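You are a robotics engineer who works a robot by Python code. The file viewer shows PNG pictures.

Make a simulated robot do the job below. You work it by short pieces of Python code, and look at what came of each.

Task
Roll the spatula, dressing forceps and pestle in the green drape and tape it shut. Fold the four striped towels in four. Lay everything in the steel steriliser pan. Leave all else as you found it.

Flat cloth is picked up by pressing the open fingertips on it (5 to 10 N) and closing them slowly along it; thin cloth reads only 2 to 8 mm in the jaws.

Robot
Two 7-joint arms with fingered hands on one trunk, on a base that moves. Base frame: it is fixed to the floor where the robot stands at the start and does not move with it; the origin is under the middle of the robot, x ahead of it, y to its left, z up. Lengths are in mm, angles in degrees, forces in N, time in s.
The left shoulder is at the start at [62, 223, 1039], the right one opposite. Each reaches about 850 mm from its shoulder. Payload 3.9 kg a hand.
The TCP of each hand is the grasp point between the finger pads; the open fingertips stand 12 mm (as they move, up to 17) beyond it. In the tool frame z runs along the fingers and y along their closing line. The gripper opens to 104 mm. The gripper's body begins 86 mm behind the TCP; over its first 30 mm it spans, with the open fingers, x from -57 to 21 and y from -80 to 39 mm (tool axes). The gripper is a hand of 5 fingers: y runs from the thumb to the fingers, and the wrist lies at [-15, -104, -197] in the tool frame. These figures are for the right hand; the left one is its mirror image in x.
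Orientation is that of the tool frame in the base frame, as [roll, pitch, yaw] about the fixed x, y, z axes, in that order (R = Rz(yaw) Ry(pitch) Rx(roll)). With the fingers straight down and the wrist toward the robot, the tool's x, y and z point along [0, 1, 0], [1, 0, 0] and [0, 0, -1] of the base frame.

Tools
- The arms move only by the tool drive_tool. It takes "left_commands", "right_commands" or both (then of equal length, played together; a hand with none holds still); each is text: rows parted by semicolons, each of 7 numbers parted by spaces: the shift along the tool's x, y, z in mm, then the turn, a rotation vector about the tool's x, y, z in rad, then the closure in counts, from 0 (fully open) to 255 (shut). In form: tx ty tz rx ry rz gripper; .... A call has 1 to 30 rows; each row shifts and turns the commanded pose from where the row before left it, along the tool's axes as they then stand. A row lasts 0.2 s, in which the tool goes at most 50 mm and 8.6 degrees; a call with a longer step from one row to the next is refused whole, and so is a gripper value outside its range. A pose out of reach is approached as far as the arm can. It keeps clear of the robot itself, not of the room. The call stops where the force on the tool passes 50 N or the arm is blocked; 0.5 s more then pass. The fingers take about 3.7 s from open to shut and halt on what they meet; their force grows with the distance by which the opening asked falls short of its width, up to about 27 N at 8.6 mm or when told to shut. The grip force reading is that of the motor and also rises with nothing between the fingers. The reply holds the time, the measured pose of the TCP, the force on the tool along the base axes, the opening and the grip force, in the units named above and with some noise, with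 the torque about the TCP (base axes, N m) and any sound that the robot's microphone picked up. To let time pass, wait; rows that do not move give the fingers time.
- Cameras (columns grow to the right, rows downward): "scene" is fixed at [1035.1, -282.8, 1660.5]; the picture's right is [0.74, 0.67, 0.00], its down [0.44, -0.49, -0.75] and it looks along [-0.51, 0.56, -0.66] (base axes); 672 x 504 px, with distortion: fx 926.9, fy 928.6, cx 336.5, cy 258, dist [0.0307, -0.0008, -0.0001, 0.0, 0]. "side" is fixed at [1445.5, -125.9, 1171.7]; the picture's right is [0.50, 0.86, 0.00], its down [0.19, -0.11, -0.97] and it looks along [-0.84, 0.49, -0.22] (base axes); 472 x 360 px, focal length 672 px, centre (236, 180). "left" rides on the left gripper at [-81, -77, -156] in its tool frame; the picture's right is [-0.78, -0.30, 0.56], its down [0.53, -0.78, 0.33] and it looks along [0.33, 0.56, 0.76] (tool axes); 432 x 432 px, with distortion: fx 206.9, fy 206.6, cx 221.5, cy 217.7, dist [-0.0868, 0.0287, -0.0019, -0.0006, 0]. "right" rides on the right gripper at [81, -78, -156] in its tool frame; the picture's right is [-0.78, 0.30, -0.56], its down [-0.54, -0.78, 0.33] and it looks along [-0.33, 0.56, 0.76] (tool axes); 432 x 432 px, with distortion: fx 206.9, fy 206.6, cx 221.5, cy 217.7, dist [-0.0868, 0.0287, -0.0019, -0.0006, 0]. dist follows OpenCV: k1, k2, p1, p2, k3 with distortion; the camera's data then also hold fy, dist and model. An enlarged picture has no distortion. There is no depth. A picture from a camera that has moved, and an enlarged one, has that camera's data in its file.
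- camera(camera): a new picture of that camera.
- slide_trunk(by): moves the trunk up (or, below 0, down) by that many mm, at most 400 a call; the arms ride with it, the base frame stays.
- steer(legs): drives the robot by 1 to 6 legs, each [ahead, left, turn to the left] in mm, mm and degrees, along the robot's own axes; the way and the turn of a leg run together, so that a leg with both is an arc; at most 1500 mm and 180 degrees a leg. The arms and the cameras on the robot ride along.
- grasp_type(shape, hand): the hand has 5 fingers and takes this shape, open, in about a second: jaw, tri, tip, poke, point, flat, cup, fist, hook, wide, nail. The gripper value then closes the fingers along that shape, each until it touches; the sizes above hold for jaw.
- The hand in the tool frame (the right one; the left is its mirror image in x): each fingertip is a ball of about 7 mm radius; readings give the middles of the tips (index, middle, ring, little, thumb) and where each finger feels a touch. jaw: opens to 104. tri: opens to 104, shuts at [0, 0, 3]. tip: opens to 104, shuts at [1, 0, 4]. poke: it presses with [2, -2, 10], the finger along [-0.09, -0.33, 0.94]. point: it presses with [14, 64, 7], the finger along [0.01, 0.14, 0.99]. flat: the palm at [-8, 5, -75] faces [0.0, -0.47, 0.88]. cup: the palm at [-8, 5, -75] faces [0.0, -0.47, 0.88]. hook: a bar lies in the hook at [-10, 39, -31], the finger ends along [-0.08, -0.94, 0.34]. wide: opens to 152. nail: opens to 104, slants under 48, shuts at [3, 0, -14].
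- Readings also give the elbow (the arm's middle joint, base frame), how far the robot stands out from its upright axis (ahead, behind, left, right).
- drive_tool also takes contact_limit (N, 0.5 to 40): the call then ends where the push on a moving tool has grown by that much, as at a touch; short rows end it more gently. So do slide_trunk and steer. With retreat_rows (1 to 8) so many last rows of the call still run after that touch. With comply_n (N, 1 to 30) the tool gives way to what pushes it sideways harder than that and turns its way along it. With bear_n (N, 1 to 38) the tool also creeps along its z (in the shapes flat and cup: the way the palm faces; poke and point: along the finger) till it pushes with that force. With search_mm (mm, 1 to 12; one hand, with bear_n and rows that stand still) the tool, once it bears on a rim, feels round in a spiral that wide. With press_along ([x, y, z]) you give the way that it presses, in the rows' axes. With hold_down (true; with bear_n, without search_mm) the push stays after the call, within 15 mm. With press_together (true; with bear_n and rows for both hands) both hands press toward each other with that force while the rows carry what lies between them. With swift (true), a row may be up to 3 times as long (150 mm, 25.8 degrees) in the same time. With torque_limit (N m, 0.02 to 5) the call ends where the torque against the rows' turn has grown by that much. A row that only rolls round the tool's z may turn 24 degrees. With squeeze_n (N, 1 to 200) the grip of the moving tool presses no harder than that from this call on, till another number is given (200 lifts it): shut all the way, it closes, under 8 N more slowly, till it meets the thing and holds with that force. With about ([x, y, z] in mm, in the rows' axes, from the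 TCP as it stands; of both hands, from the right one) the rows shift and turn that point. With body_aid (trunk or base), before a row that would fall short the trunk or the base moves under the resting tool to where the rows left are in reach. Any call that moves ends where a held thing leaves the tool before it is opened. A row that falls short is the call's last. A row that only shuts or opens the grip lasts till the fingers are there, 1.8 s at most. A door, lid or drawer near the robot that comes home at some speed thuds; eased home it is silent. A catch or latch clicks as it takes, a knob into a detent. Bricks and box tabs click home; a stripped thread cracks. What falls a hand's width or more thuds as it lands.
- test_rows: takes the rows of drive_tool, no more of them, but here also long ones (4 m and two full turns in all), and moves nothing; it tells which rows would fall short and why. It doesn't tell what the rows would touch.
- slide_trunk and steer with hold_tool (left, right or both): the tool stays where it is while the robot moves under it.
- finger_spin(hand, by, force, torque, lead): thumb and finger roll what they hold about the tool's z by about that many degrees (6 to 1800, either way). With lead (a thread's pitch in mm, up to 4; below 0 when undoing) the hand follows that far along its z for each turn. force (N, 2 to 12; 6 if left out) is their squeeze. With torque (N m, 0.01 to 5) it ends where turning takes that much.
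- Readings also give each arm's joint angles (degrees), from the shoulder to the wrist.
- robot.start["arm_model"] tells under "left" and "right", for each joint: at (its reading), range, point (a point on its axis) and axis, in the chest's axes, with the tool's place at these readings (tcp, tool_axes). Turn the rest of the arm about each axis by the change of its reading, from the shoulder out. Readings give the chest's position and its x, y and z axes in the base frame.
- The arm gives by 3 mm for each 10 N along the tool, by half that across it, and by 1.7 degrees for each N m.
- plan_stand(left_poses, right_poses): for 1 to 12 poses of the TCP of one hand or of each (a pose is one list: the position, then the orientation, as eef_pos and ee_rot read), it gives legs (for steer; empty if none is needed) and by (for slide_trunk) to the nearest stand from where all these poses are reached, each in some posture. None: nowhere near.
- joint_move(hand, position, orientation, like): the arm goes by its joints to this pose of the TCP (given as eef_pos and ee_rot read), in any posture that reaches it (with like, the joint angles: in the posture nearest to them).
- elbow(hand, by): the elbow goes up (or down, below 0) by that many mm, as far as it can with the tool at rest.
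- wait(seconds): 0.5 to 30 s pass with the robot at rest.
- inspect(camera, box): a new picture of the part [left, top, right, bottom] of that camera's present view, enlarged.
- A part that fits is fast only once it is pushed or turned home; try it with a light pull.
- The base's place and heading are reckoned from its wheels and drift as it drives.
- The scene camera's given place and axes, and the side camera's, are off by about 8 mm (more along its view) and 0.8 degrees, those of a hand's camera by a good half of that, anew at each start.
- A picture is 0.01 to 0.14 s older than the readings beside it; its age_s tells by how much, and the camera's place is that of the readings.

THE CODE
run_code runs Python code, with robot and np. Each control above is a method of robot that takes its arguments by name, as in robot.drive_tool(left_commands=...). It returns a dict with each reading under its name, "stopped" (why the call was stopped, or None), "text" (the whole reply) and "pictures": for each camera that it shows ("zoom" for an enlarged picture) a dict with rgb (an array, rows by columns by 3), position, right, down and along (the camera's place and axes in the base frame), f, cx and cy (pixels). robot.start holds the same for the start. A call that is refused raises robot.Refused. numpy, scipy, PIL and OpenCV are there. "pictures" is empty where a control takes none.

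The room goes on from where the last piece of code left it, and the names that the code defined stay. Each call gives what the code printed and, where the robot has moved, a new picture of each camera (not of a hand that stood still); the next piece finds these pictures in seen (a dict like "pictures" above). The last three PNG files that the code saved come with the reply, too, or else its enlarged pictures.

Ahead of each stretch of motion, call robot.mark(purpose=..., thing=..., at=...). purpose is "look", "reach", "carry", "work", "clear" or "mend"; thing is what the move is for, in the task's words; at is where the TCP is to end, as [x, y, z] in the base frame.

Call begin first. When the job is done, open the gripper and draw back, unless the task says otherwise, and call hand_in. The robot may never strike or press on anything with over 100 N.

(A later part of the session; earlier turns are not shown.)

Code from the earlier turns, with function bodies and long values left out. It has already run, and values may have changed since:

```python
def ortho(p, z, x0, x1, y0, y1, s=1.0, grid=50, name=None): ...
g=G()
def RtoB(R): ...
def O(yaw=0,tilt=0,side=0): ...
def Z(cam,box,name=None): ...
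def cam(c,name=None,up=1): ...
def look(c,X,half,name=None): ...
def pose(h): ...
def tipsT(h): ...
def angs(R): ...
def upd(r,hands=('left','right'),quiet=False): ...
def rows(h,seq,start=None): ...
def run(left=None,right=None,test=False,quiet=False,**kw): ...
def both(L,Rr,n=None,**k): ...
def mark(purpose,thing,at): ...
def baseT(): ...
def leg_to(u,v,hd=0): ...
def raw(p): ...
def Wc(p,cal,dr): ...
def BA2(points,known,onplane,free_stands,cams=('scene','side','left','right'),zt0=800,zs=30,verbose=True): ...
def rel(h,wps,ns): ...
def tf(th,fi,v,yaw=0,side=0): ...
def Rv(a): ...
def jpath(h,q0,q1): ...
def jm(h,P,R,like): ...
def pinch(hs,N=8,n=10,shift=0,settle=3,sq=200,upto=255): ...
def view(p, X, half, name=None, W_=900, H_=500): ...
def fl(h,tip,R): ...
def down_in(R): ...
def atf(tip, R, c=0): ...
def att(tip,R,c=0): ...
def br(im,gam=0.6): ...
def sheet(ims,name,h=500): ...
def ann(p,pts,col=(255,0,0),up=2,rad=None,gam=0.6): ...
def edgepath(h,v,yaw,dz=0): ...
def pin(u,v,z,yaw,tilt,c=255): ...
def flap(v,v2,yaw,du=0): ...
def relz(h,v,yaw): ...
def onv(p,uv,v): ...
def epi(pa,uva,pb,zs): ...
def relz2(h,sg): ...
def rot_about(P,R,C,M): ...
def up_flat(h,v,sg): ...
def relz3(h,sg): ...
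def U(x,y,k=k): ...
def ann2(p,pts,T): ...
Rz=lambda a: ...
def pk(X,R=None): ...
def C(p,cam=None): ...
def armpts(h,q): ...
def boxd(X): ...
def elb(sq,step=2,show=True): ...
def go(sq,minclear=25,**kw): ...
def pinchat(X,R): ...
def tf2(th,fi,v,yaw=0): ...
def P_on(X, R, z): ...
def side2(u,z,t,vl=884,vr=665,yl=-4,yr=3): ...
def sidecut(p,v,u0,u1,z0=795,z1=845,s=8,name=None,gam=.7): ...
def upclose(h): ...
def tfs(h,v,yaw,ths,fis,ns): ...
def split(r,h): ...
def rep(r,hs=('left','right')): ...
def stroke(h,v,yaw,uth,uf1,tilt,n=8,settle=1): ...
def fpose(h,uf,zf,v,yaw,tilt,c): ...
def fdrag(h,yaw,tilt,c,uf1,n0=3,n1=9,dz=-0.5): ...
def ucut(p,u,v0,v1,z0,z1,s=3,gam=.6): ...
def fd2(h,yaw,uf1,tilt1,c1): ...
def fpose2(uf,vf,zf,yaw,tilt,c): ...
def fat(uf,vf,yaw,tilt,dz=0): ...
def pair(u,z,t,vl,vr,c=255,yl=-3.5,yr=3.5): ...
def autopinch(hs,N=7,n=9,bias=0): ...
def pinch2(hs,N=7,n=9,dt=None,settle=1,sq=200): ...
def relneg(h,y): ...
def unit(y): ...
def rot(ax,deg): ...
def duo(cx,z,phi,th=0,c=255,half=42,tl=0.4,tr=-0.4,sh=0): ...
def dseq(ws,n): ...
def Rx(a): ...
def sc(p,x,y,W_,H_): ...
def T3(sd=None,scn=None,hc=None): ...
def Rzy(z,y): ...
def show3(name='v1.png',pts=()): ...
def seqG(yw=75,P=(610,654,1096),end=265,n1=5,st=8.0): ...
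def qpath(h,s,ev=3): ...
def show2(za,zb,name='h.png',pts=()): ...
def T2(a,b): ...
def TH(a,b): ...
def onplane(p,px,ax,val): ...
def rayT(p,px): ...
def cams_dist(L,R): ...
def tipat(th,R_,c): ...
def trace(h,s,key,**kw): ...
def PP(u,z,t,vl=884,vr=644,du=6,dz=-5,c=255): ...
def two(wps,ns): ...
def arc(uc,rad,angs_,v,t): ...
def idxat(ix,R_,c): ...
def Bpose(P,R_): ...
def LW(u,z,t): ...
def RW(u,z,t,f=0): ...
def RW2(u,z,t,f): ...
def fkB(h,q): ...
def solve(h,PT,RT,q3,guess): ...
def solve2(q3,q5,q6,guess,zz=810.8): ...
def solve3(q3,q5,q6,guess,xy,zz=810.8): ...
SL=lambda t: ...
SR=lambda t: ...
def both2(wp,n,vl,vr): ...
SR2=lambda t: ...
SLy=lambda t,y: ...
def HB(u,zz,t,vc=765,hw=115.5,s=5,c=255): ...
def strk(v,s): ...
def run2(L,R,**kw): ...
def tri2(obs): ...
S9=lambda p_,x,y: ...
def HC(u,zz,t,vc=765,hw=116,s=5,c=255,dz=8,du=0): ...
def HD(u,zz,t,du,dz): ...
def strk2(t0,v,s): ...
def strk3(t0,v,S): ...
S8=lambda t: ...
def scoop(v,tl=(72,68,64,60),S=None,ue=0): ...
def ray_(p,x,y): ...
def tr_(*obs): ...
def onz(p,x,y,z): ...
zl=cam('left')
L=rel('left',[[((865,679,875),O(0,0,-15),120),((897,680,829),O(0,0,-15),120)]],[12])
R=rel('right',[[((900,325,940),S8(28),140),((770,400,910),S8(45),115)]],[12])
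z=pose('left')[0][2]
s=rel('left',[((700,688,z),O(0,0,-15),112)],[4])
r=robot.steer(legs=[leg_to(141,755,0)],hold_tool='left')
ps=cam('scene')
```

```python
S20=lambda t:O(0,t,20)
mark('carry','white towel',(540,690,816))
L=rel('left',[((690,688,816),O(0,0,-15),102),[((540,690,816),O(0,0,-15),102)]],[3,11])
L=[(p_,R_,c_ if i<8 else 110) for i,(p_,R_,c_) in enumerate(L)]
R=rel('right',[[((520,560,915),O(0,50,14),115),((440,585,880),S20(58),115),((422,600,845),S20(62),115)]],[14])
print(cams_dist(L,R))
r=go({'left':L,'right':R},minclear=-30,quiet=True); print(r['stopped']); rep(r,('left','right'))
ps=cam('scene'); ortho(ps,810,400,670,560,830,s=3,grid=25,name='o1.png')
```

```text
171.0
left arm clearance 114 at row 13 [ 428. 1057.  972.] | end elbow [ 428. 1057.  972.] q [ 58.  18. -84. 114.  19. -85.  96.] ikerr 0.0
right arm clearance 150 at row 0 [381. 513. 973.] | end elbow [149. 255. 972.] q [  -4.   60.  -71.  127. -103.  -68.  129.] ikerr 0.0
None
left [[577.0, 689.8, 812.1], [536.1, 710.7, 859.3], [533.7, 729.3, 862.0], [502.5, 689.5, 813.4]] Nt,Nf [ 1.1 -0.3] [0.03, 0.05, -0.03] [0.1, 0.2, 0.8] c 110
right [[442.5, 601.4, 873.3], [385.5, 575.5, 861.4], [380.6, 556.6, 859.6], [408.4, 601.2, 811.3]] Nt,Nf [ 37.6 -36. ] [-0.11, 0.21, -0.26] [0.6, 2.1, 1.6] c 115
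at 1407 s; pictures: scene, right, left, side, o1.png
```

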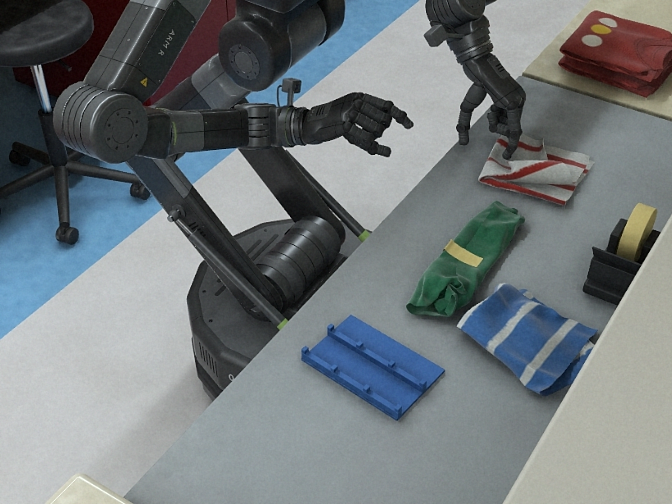

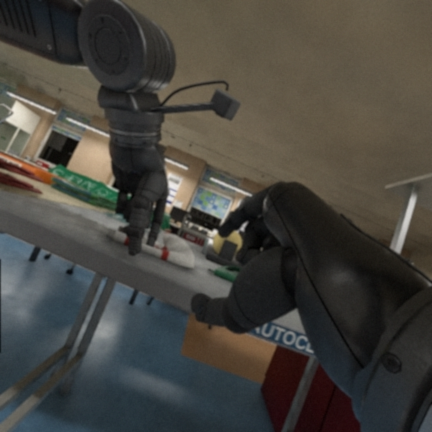

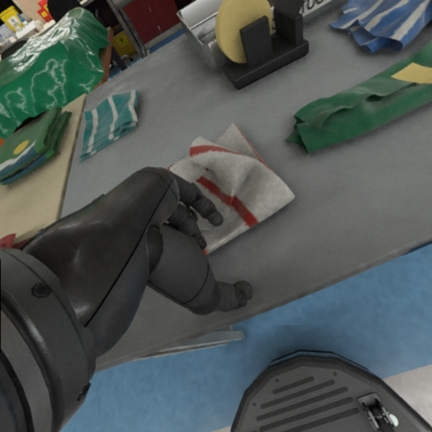

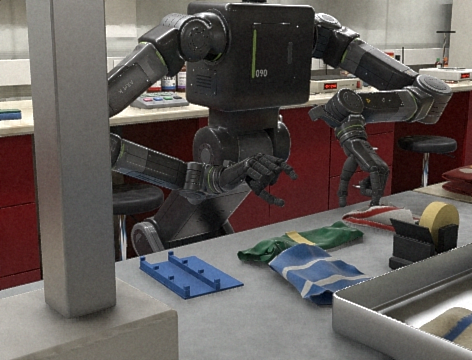

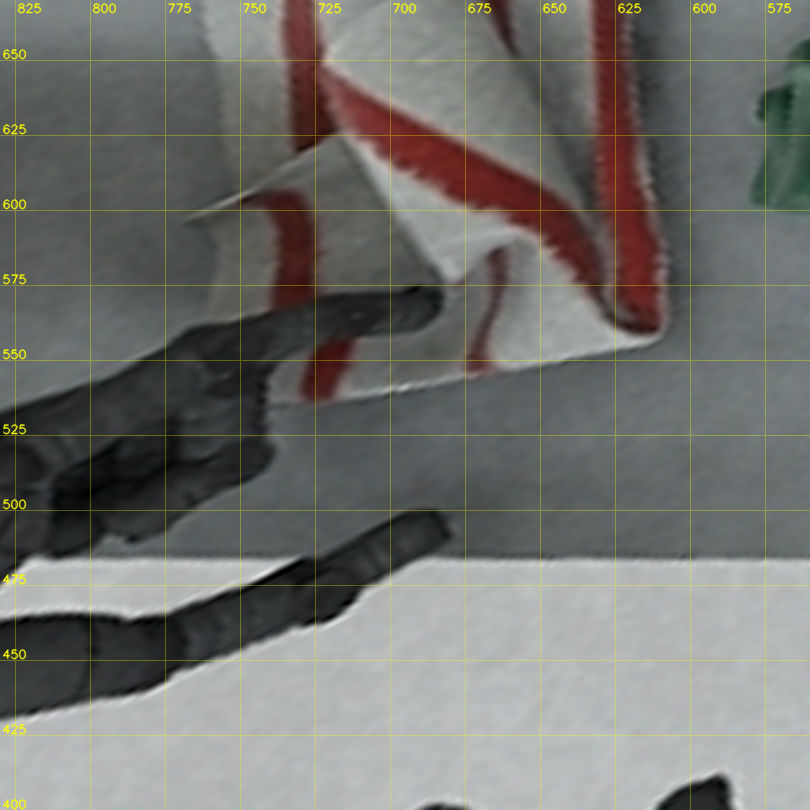

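```python
za=look('scene',(615,685,812),75,'a.png')
zl=look('left',(615,685,812),95,'b.png')
zc=look('side',(615,685,815),65,'c.png')
print(tipsT('left')[[0,4]])
```

```text
[[577.  689.8 812.1]
 [502.5 689.5 813.4]]
at 1407 s; pictures: a.png, b.png, c.png
```

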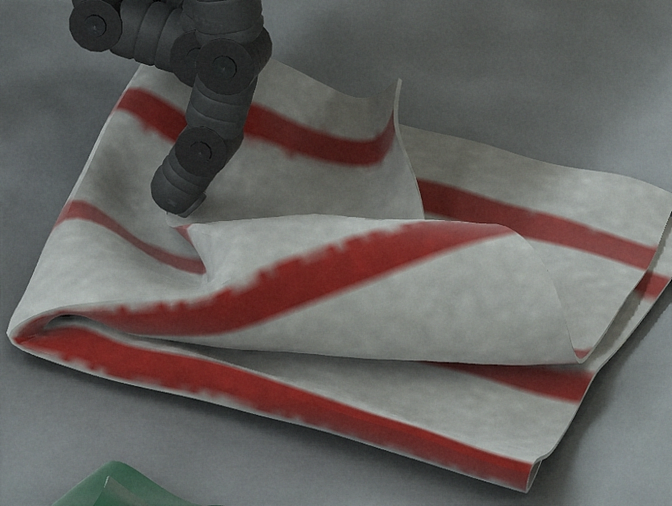

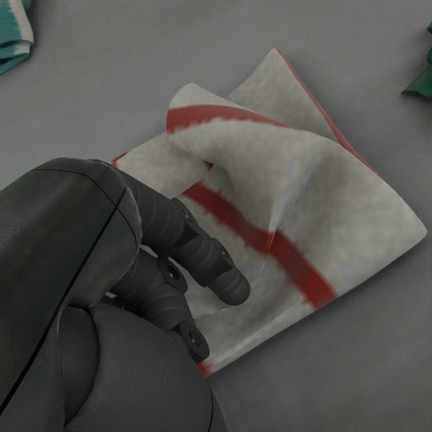

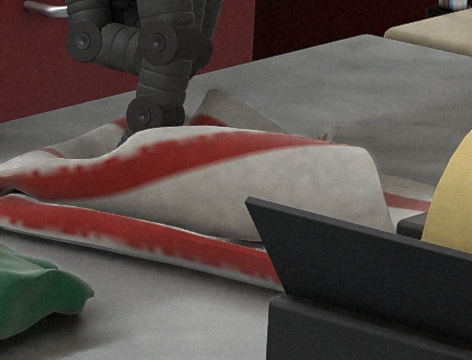

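```python
mark('mend','white towel',(585,730,880))
L=rel('left',[[((546,691,835),O(0,0,-15),120),((585,730,885),O(0,0,-15),150)]],[7])
r=go({'left':L},minclear=-30,quiet=True); print(r['stopped']); rep(r,('left',))
za=look('scene',(615,685,812),75,'a.png')
zl=look('left',(615,685,812),95,'b.png')
zc=look('side',(615,685,815),65,'c.png')
```

```text
left arm clearance 121 at row 0 [ 433. 1058.  981.] | end elbow [ 458. 1098. 1065.] q [ 76.  26. -87. 116.  36. -80.  97.] ikerr 0.0
None
left [[613.0, 728.8, 881.5], [581.7, 751.0, 928.2], [578.3, 768.5, 931.2], [556.0, 729.6, 881.9]] Nt,Nf [ 0.5 -0.3] [0.01, 0.02, -0.01] [0.2, 0.1, 0.2] c 150
at 1409 s; pictures: scene, left, side, a.png, b.png, c.png
```

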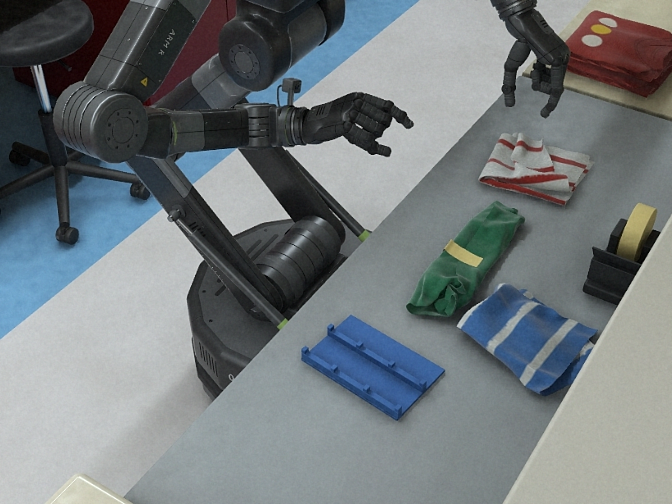

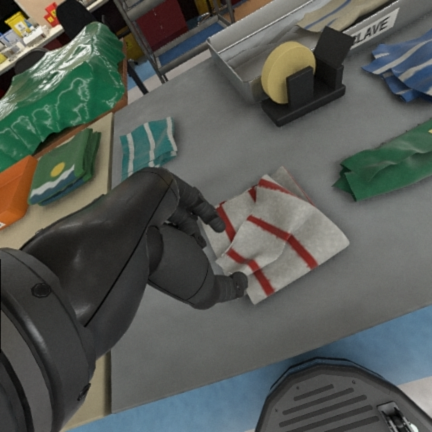

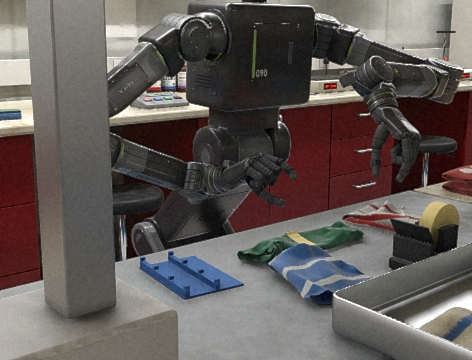

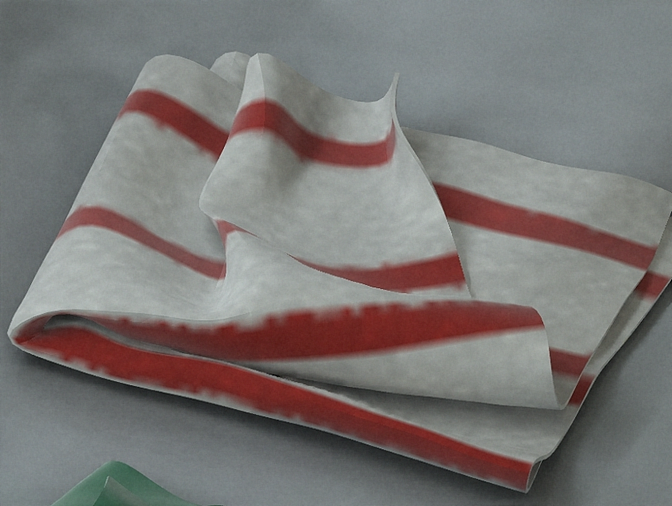

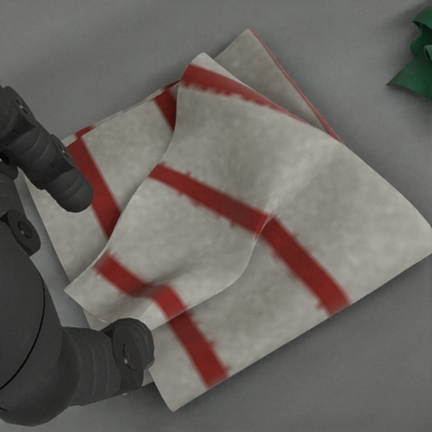

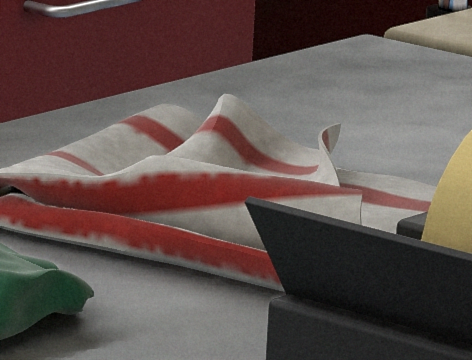

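```python
P={'corner':[(za,397,72),(zl,65,290),(zc,338,125)],
'stripeL_edge':[(za,393,128),(zl,95,263),(zc,322,140)],
'stripeR_edge':[(za,462,268),(zl,155,168)],
'foldcorner':[(za,540,315),(zl,187,72),(zc,352,188)],
'loopL':[(za,150,62),(zl,172,408)],
'spineR':[(za,8,335),(zl,431,235)],
'farR':[(za,530,490),(zl,249,30)],
'L2farL':[(za,668,188),(zl,45,155)],
'pleat':[(za,200,208),(zl,240,280)]}
for k,v_ in P.items(): print(k,tr_(*v_))
print(onz(za,668,188,810),onz(za,420,130,810),onz(za,232,55,815))
ortho(zl,815,500,720,580,800,s=4,grid=20,name='o1.png')
```

```text
corner (array([603., 757., 821.]), np.float64(3.6))
stripeL_edge (array([610., 740., 819.]), np.float64(4.1))
stripeR_edge (array([647., 698., 813.]), np.float64(1.9))
foldcorner (array([677., 663., 831.]), np.float64(1.9))
loopL (array([542., 733., 818.]), np.float64(1.9))
spineR (array([562., 611., 812.]), np.float64(4.1))
farR (array([697., 622., 813.]), np.float64(2.5))
L2farL (array([680., 747., 821.]), np.float64(0.2))
pleat (array([579., 686., 812.]), np.float64(2.0))
[676. 762. 810.] [611. 752. 810.] [556. 750. 815.]
at 1409 s; pictures: o1.png
```

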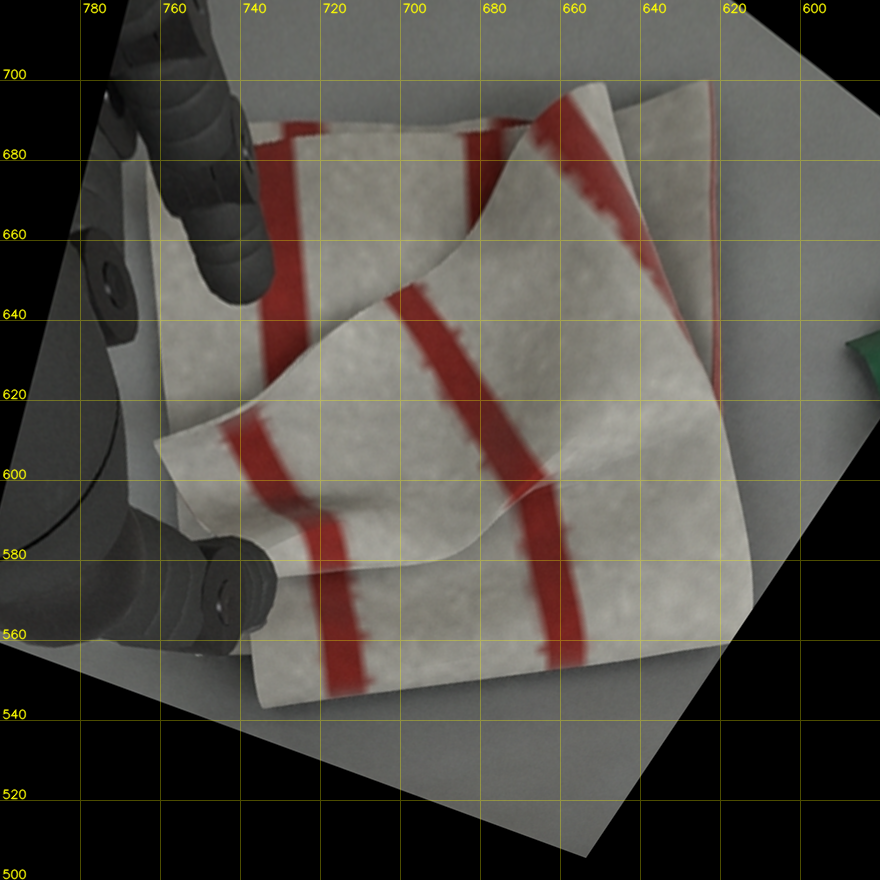

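```python
R20=O(20,0,-15)
L=rel('left',[[tipat((590,742,850),R20,190),tipat((591,743,832),R20,195)]],[7])
r=go({'left':L},minclear=-30,quiet=True); print(r['stopped']); rep(r,('left',))
za=look('scene',(603,745,818),40,'a.png')
zl=look('left',(603,745,818),45,'b.png')
zc=look('side',(603,745,822),35,'c.png')
```

```text
left arm clearance 157 at row 6 [ 450. 1077. 1021.] | end elbow [ 450. 1077. 1021.] q [ 68.  22. -86. 109.  26. -89. 111.] ikerr 0.0
None
left [[619.6, 751.3, 833.6], [597.5, 769.4, 880.3], [587.7, 784.2, 882.8], [597.1, 744.5, 834.4]] Nt,Nf [ 7. -6.] [-0.01, 0.12, -0.01] [0.4, 0.2, 1.0] c 195
at 1411 s; pictures: scene, left, side, a.png, b.png, c.png
```

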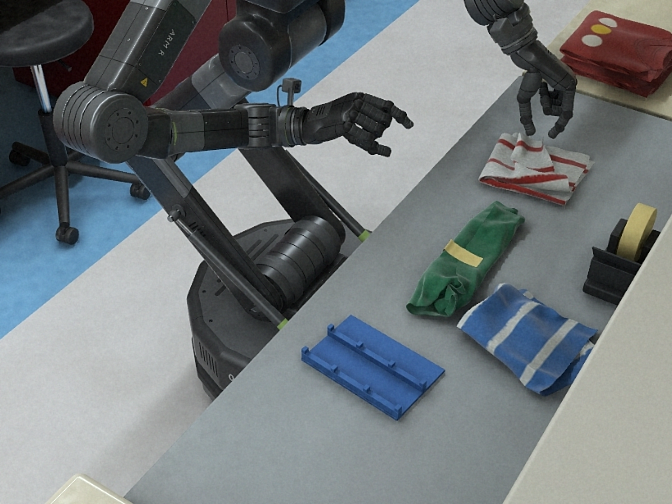

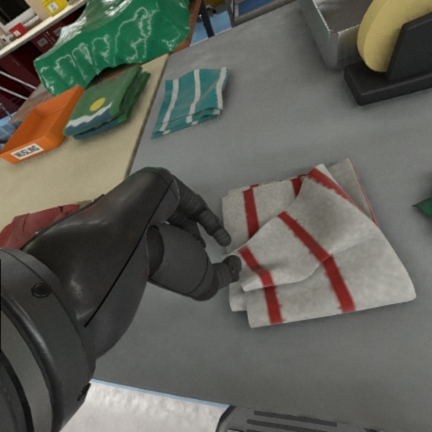

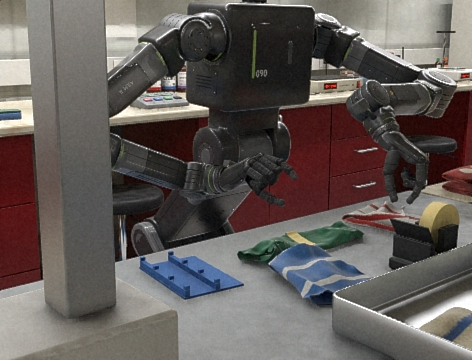

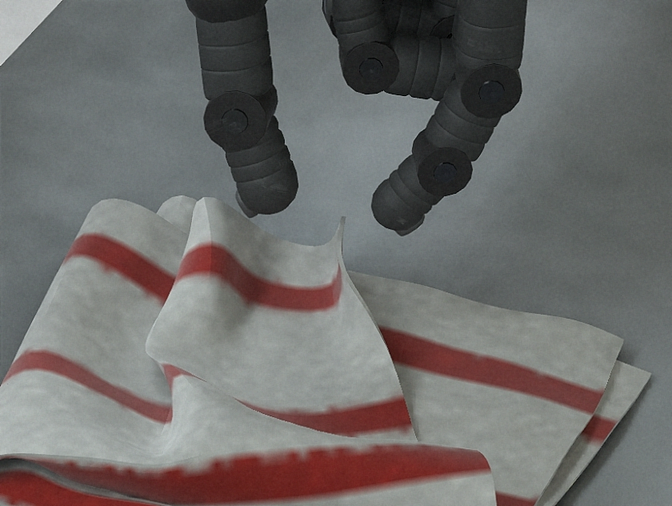

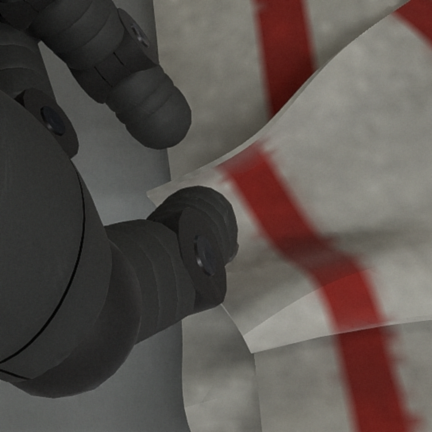

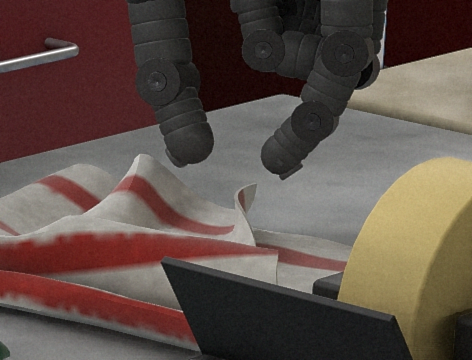

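```python
L=rel('left',[tipat((597,744,817.5),R20,195),tipat((601,745,816.5),R20,240),(*tipat((601,745,816.5),R20,250)[:2],255)],[4,4,1]); L+=[L[-1]]*2
r=run(left=L,squeeze_n=8,quiet=True); print(r['stopped']); rep(r,('left',)); print(g.st['left_opening'],g.st['left_finger_force'])
za=look('scene',(603,745,818),40,'a.png')
zl=look('left',(603,745,818),45,'b.png')
zc=look('side',(603,745,822),35,'c.png')
```

```text
None
left [[614.1, 748.9, 814.2], [598.4, 767.8, 865.2], [588.3, 783.4, 869.4], [601.5, 745.2, 815.2]] Nt,Nf [ 7.9 -7.2] [0.0, 0.08, -0.02] [0.2, 0.1, 0.7] c 255
0.0 8.1
at 1415 s; pictures: scene, left, side, a.png, b.png, c.png
```

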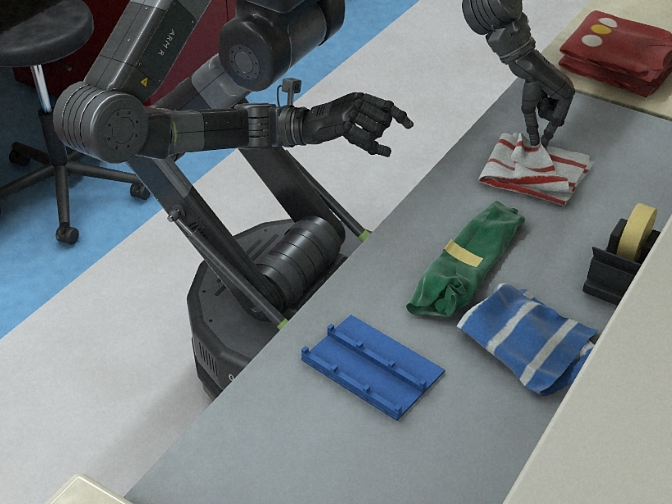

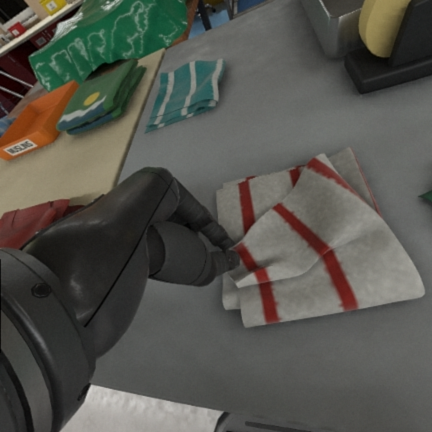

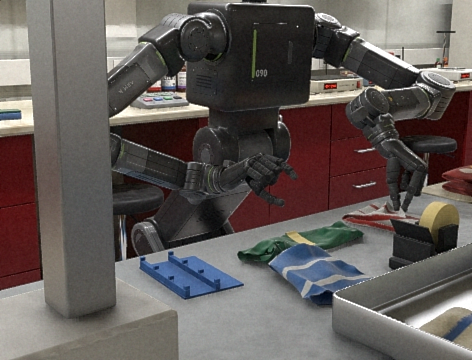

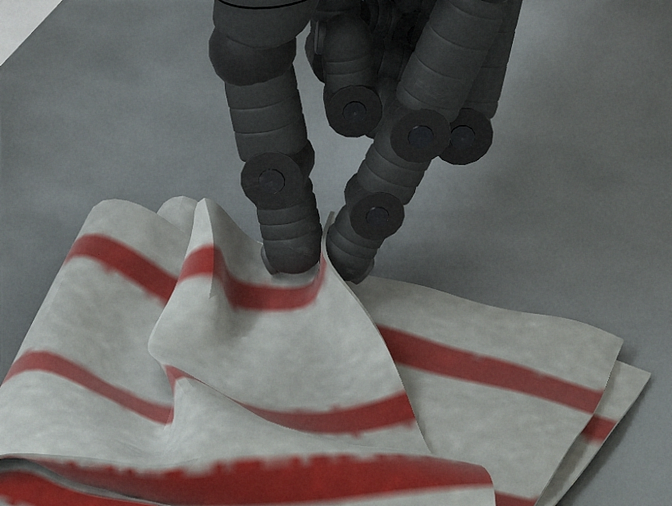

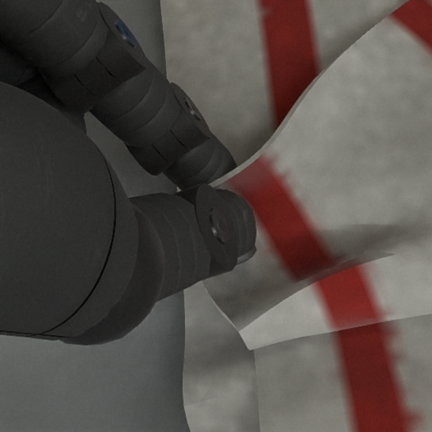

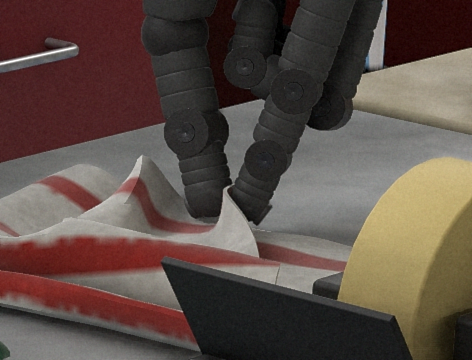

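```python
L=rel('left',[[((620,746,828),O(16,0,-15),255),((655,741,832),O(6,-3,-15),255),((682,735,823),O(-3,-6,-15),255)]],[12])
r=go({'left':L},minclear=-30,quiet=True); print(r['stopped']); rep(r,('left',))
za=look('scene',(625,690,812),75,'a.png')
zl=look('left',(625,690,812),95,'b.png')
zc=look('side',(625,690,815),65,'c.png')
```

```text
left arm clearance 139 at row 0 [ 440. 1075. 1001.] | end elbow [ 452. 1068. 1020.] q [ 67.  20. -77.  87.  43. -66.  71.] ikerr 0.0
None
left [[687.3, 732.4, 819.0], [688.2, 758.8, 877.3], [687.6, 775.0, 879.2], [674.6, 733.9, 819.7]] Nt,Nf [ 4.8 -4.1] [0.02, 0.06, -0.01] [0.2, 0.0, 0.7] c 255
at 1422 s; pictures: scene, left, side, a.png, b.png, c.png
```

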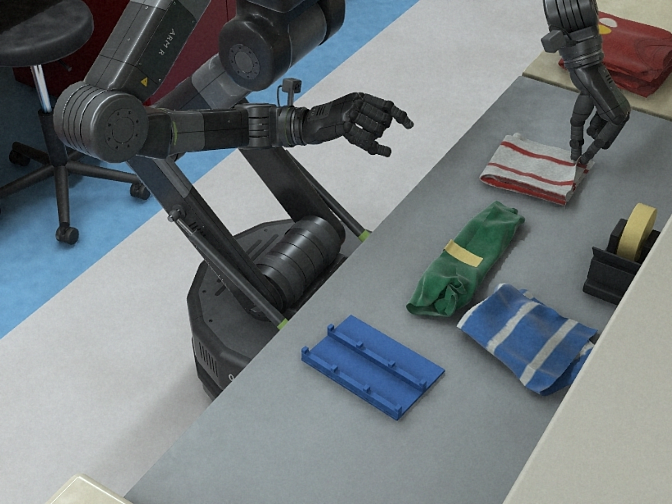

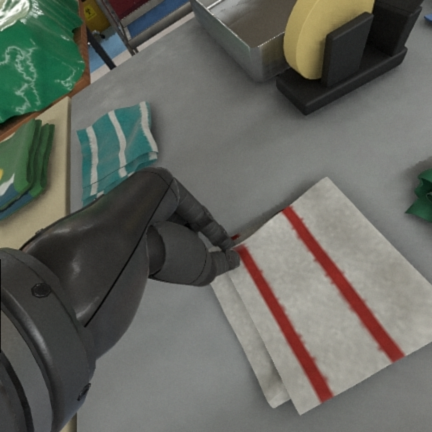

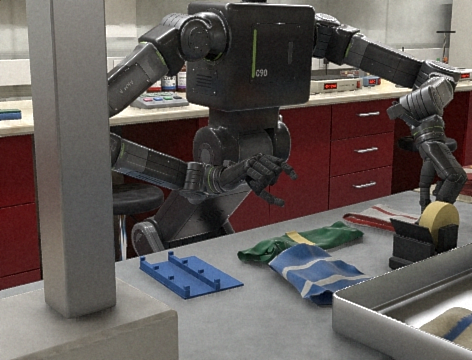

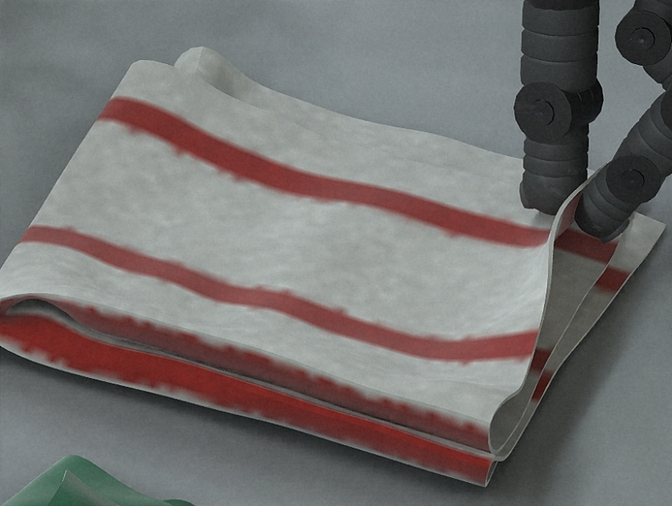

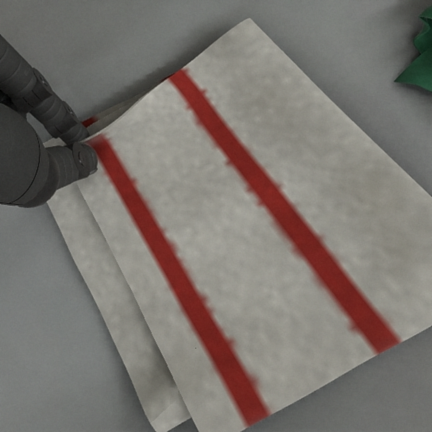

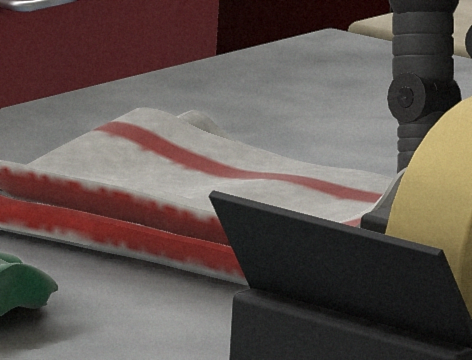

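```python
L=rel('left',[((687,735,821),O(-3,-6,-15),255),((690,735,821),O(-3,-6,-15),212),[((702,735,826),O(-3,-5,-15),205),((700,730,848),O(-2,-3,-15),205),((655,703,856),O(0,0,-15),235),((622,688,838),O(0,0,-15),255)]],[2,3,13])
r=trace('left',L,None); print(r['stopped'] if r else r); rep(g.st,('left',))
za=look('scene',(625,690,812),75,'a.png')
zl=look('left',(625,690,812),110,'b.png')
ortho(zl,812,500,720,580,800,s=4,grid=20,name='o1.png')
```

```text
t 1430.0 stopped: None
  left [621.8 688.  837.5] ang [  0.1   0.2 -15.1] F [0.6 0.4 0.5] open 0.0 ff 3.4 q [71, 17, -88, 101, 31, -74, 94]
   left joints allow a turn about the tool's z of [60.0, -120.0]
   stops so far 1
None
left [[626.8, 685.2, 834.4], [617.5, 708.3, 884.1], [614.5, 727.1, 886.9], [616.1, 687.1, 834.9]] Nt,Nf [ 15.2 -14.5] [-0.02, 0.09, -0.06] [0.5, 0.5, 0.5] c 255
at 1430 s; pictures: scene, left, side, a.png, b.png, o1.png
```

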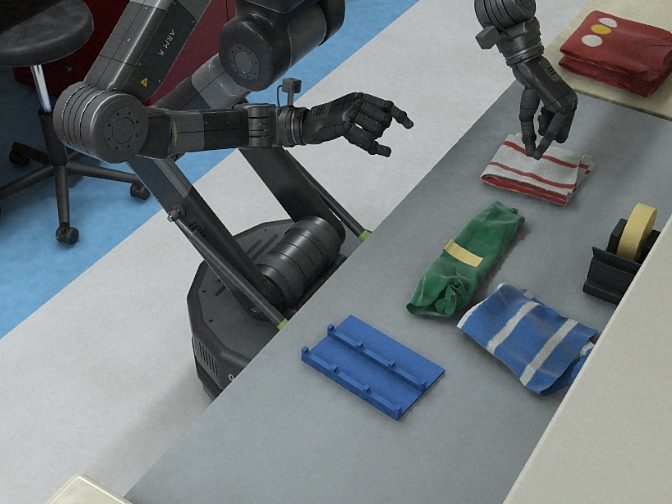

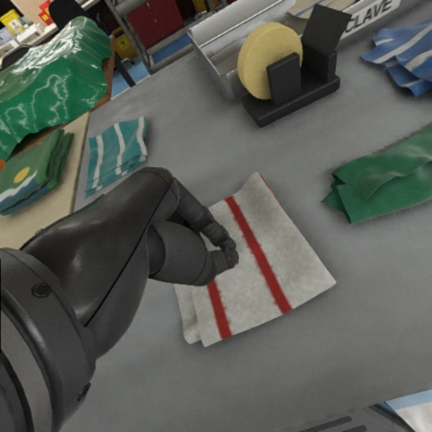

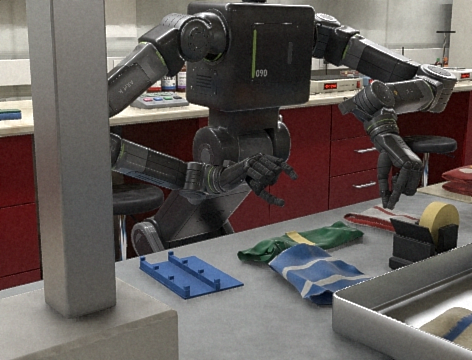

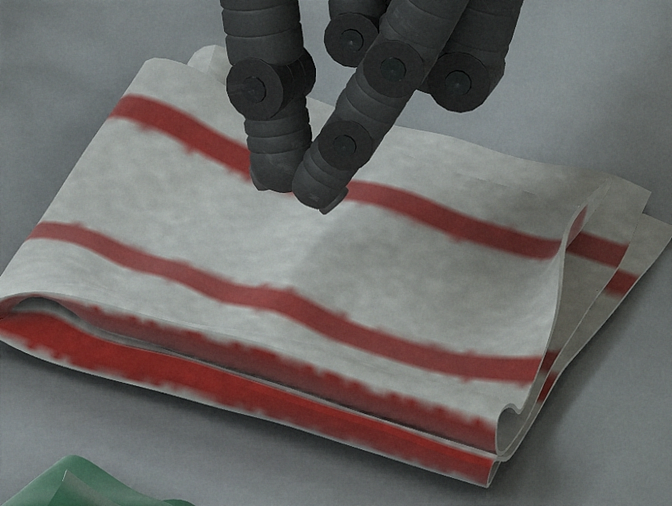

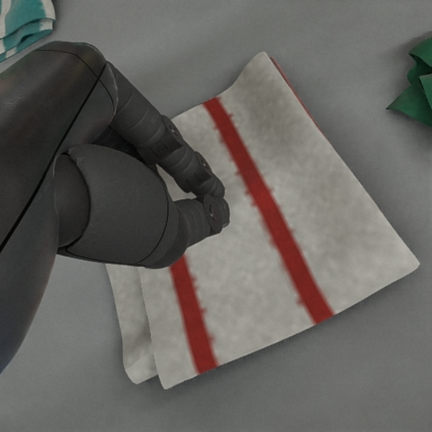

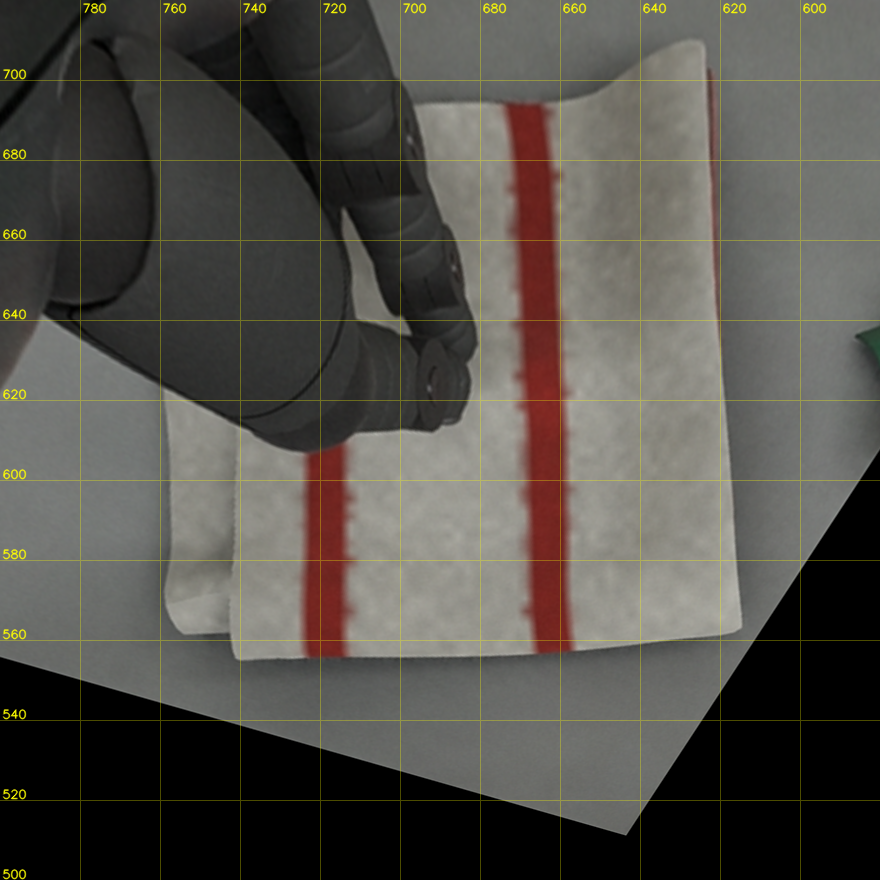

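```python
mark('carry','white towel',(519,688,815))
s=rel('left',[((625,688,824),O(0,0,-15),255)],[2]); run(left=s,quiet=True)
s=rel('left',[((625,688,816),O(0,0,-15),255)]*2,[2,2])
r=run(left=s,bear_n=4,quiet=True); rep(r,('left',))
z=pose('left')[0][2]
s=rel('left',[[((519,688,z),O(0,0,-15),255)]],[10])
r=go({'left':s},minclear=-30,bear_n=4,quiet=True); rep(r,('left',)); print(r['stopped'])
ps=cam('scene'); ortho(ps,810,400,670,560,830,s=3,grid=25,name='o1.png')
zl=look('left',(520,690,812),110,'b.png')
ortho(zl,812,420,640,580,800,s=4,grid=20,name='o2.png')
```

```text
left [[624.6, 682.4, 813.3], [621.6, 709.6, 866.7], [619.0, 727.1, 868.8], [616.8, 687.0, 812.5]] Nt,Nf [ 20.3 -15.1] [0.0, 0.14, -0.02] [-0.5, 0.0, 5.4] c 255
left arm clearance 109 at row 9 [ 423. 1054.  965.] | end elbow [ 423. 1054.  965.] q [ 56.  18. -85. 117.  17. -88.  97.] ikerr 0.0
left [[523.6, 685.9, 811.9], [517.4, 712.3, 871.2], [514.7, 730.7, 871.4], [514.4, 688.8, 811.1]] Nt,Nf [ 20.3 -16. ] [0.04, 0.13, -0.03] [1.6, 0.0, 4.3] c 255
None
at 1436 s; pictures: scene, left, side, o1.png, b.png, o2.png
```

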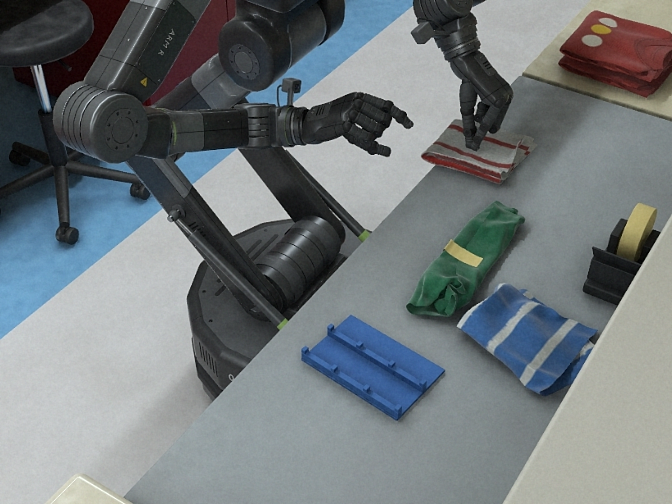

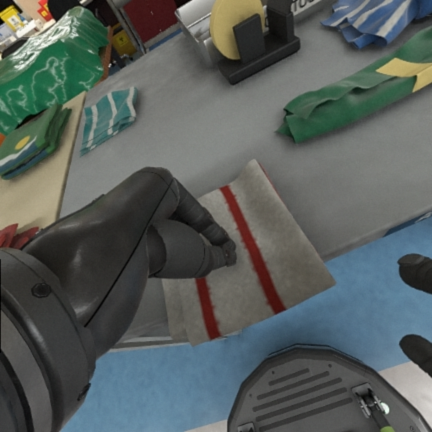

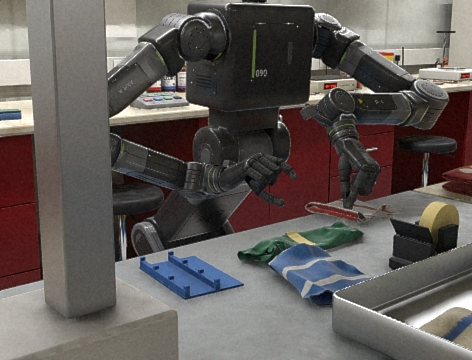

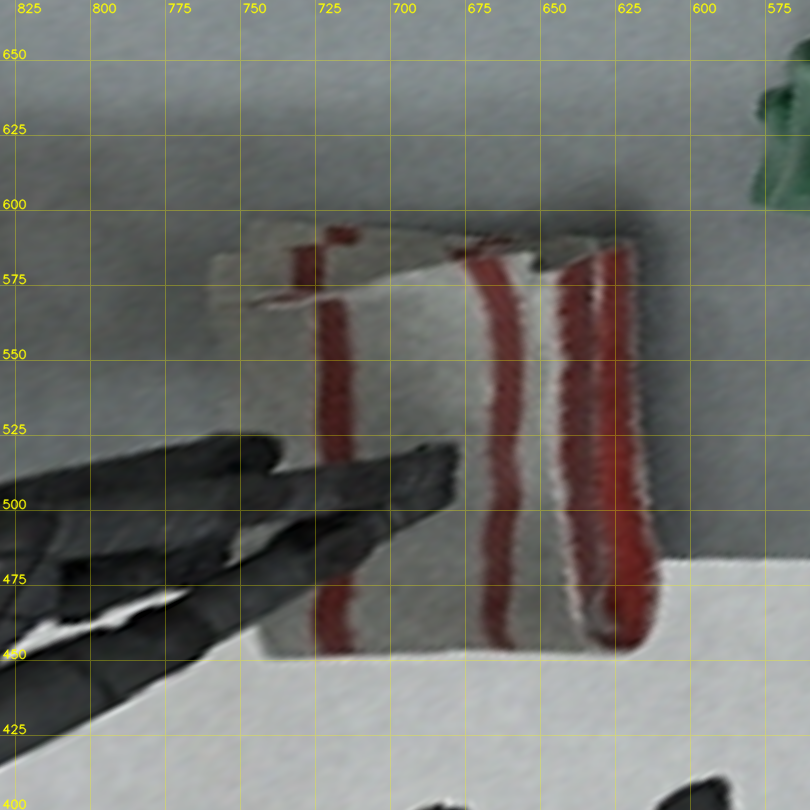

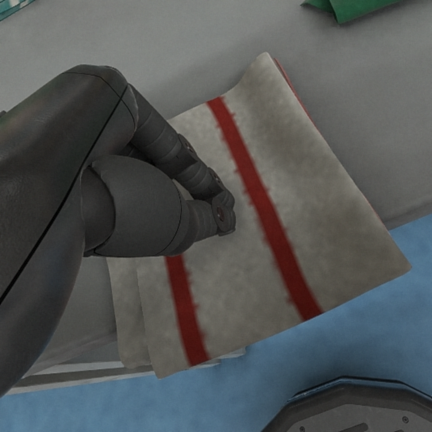

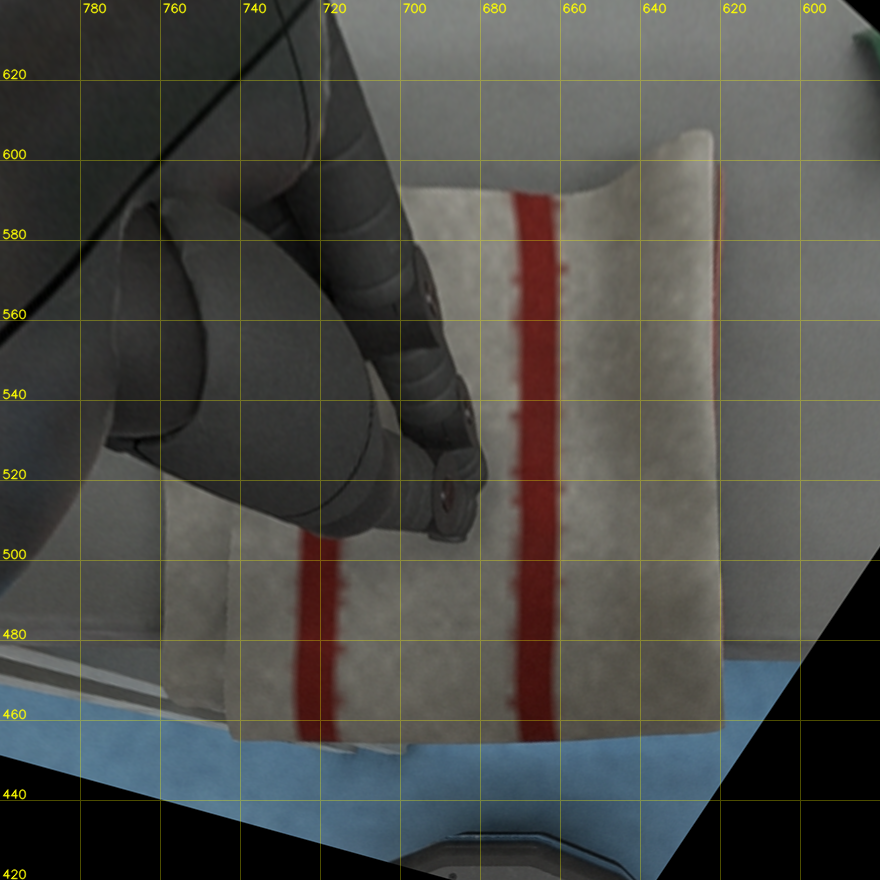

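```python
mark('reach','white towel',(480,688,815))
L=rel('left',[((520,689,840),O(0,0,-15),255),[((555,750,888),O(0,0,-15),255),((660,870,900),O(0,0,-15),255)]],[2,11])
R=rel('right',[(*pose('right'),115),[tipat((412,645,785),S20(68),115),tipat((432,688,774),S20(72),115)]],[4,9])
print(len(L),len(R),cams_dist(L,R))
r=go({'left':L,'right':R},minclear=-30,quiet=True); print(r['stopped']); rep(r,('left','right'))
zb=look('right',(465,688,805),70,'b.png')
za=look('scene',(500,688,812),75,'a.png')
```

```text
13 13 208.0
left arm clearance 126 at row 0 [ 438. 1055.  987.] | end elbow [ 396. 1192. 1066.] q [ 70.  45. -74. 110.  47. -66.  72.] ikerr 0.0
right arm clearance 194 at row 12 [237. 606. 765.] | end elbow [176. 335. 888.] q [   5.   40.  -79.  108. -111.  -72.  127.] ikerr 0.0
None
left [[660.8, 866.4, 894.0], [655.4, 891.4, 940.5], [652.2, 909.0, 944.5], [650.4, 870.5, 893.8]] Nt,Nf [ 4.8 -4.2] [0.01, 0.04, -0.03] [0.2, 0.2, 0.6] c 255
right [[454.2, 688.1, 840.9], [400.4, 662.0, 818.6], [396.0, 643.1, 815.9], [432.1, 687.9, 773.6]] Nt,Nf [-38.8  40.5] [-0.06, 0.2, -0.28] [1.0, 2.4, 1.7] c 115
at 1442 s; pictures: scene, right, left, side, b.png, a.png
```

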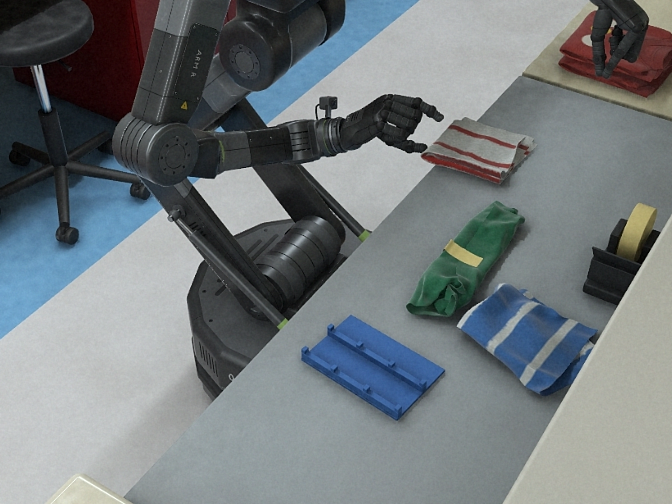

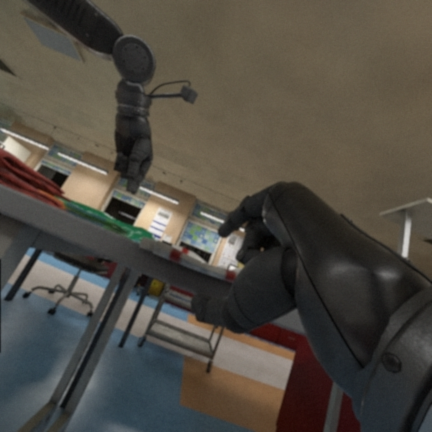

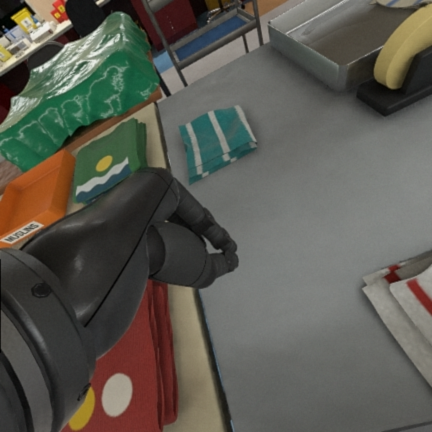

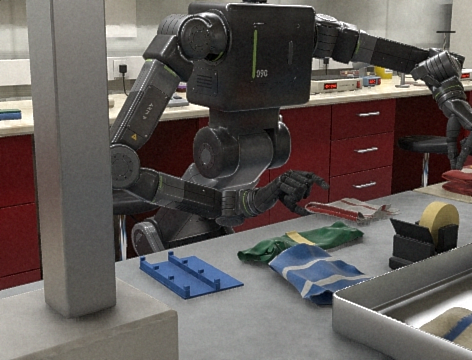

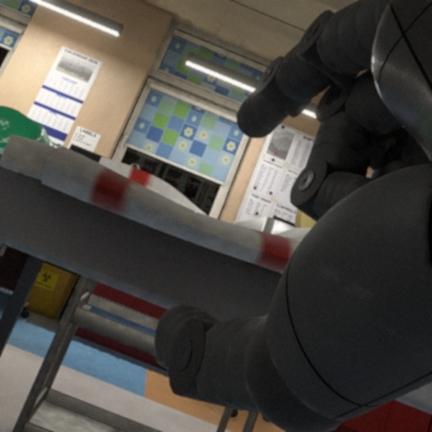

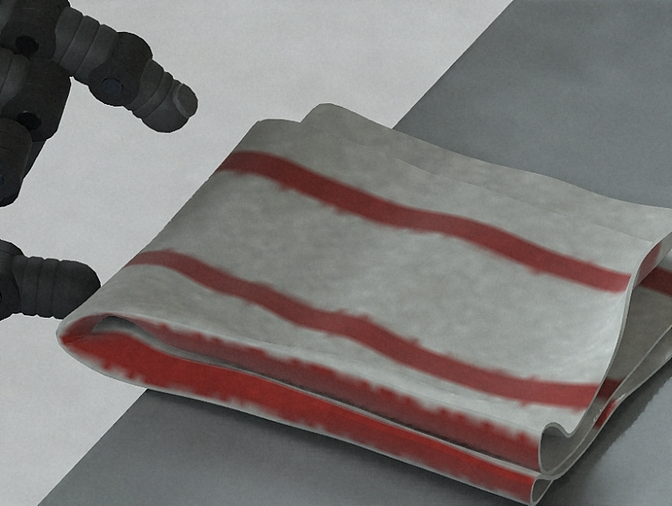

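```python
s=scoop(688,S=S20)
r=run(right=s,quiet=True); print(r['stopped']); rep(r,('right',))
za=look('scene',(480,680,812),55,'a.png')
s=rel('right',[tipat((472.5,688,804),S20(60),235),(*tipat((472.5,688,804),S20(60),240)[:2],255)],[3,1]); s+= [s[-1]]*2
r=run(right=s,squeeze_n=12,quiet=True); print(r['stopped']); rep(r,('right',)); print(g.st['right_opening'],g.st['right_finger_force'])
za=look('scene',(490,685,812),65,'c.png')
zb=look('right',(470,688,810),50,'b.png')
```

```text
None
right [[489.5, 688.0, 833.4], [440.1, 661.9, 832.8], [435.6, 644.3, 830.4], [471.5, 688.6, 799.1]] Nt,Nf [-28.8  30.3] [-0.09, 0.2, -0.31] [0.7, 2.4, 1.5] c 195
None
right [[482.5, 689.5, 817.8], [436.7, 663.0, 832.7], [432.9, 645.1, 831.0], [475.1, 688.1, 804.9]] Nt,Nf [-11.9  13.3] [-0.12, 0.19, -0.27] [0.7, 2.1, 1.6] c 255
0.0 12.2
at 1448 s; pictures: scene, right, side, a.png, c.png, b.png
```

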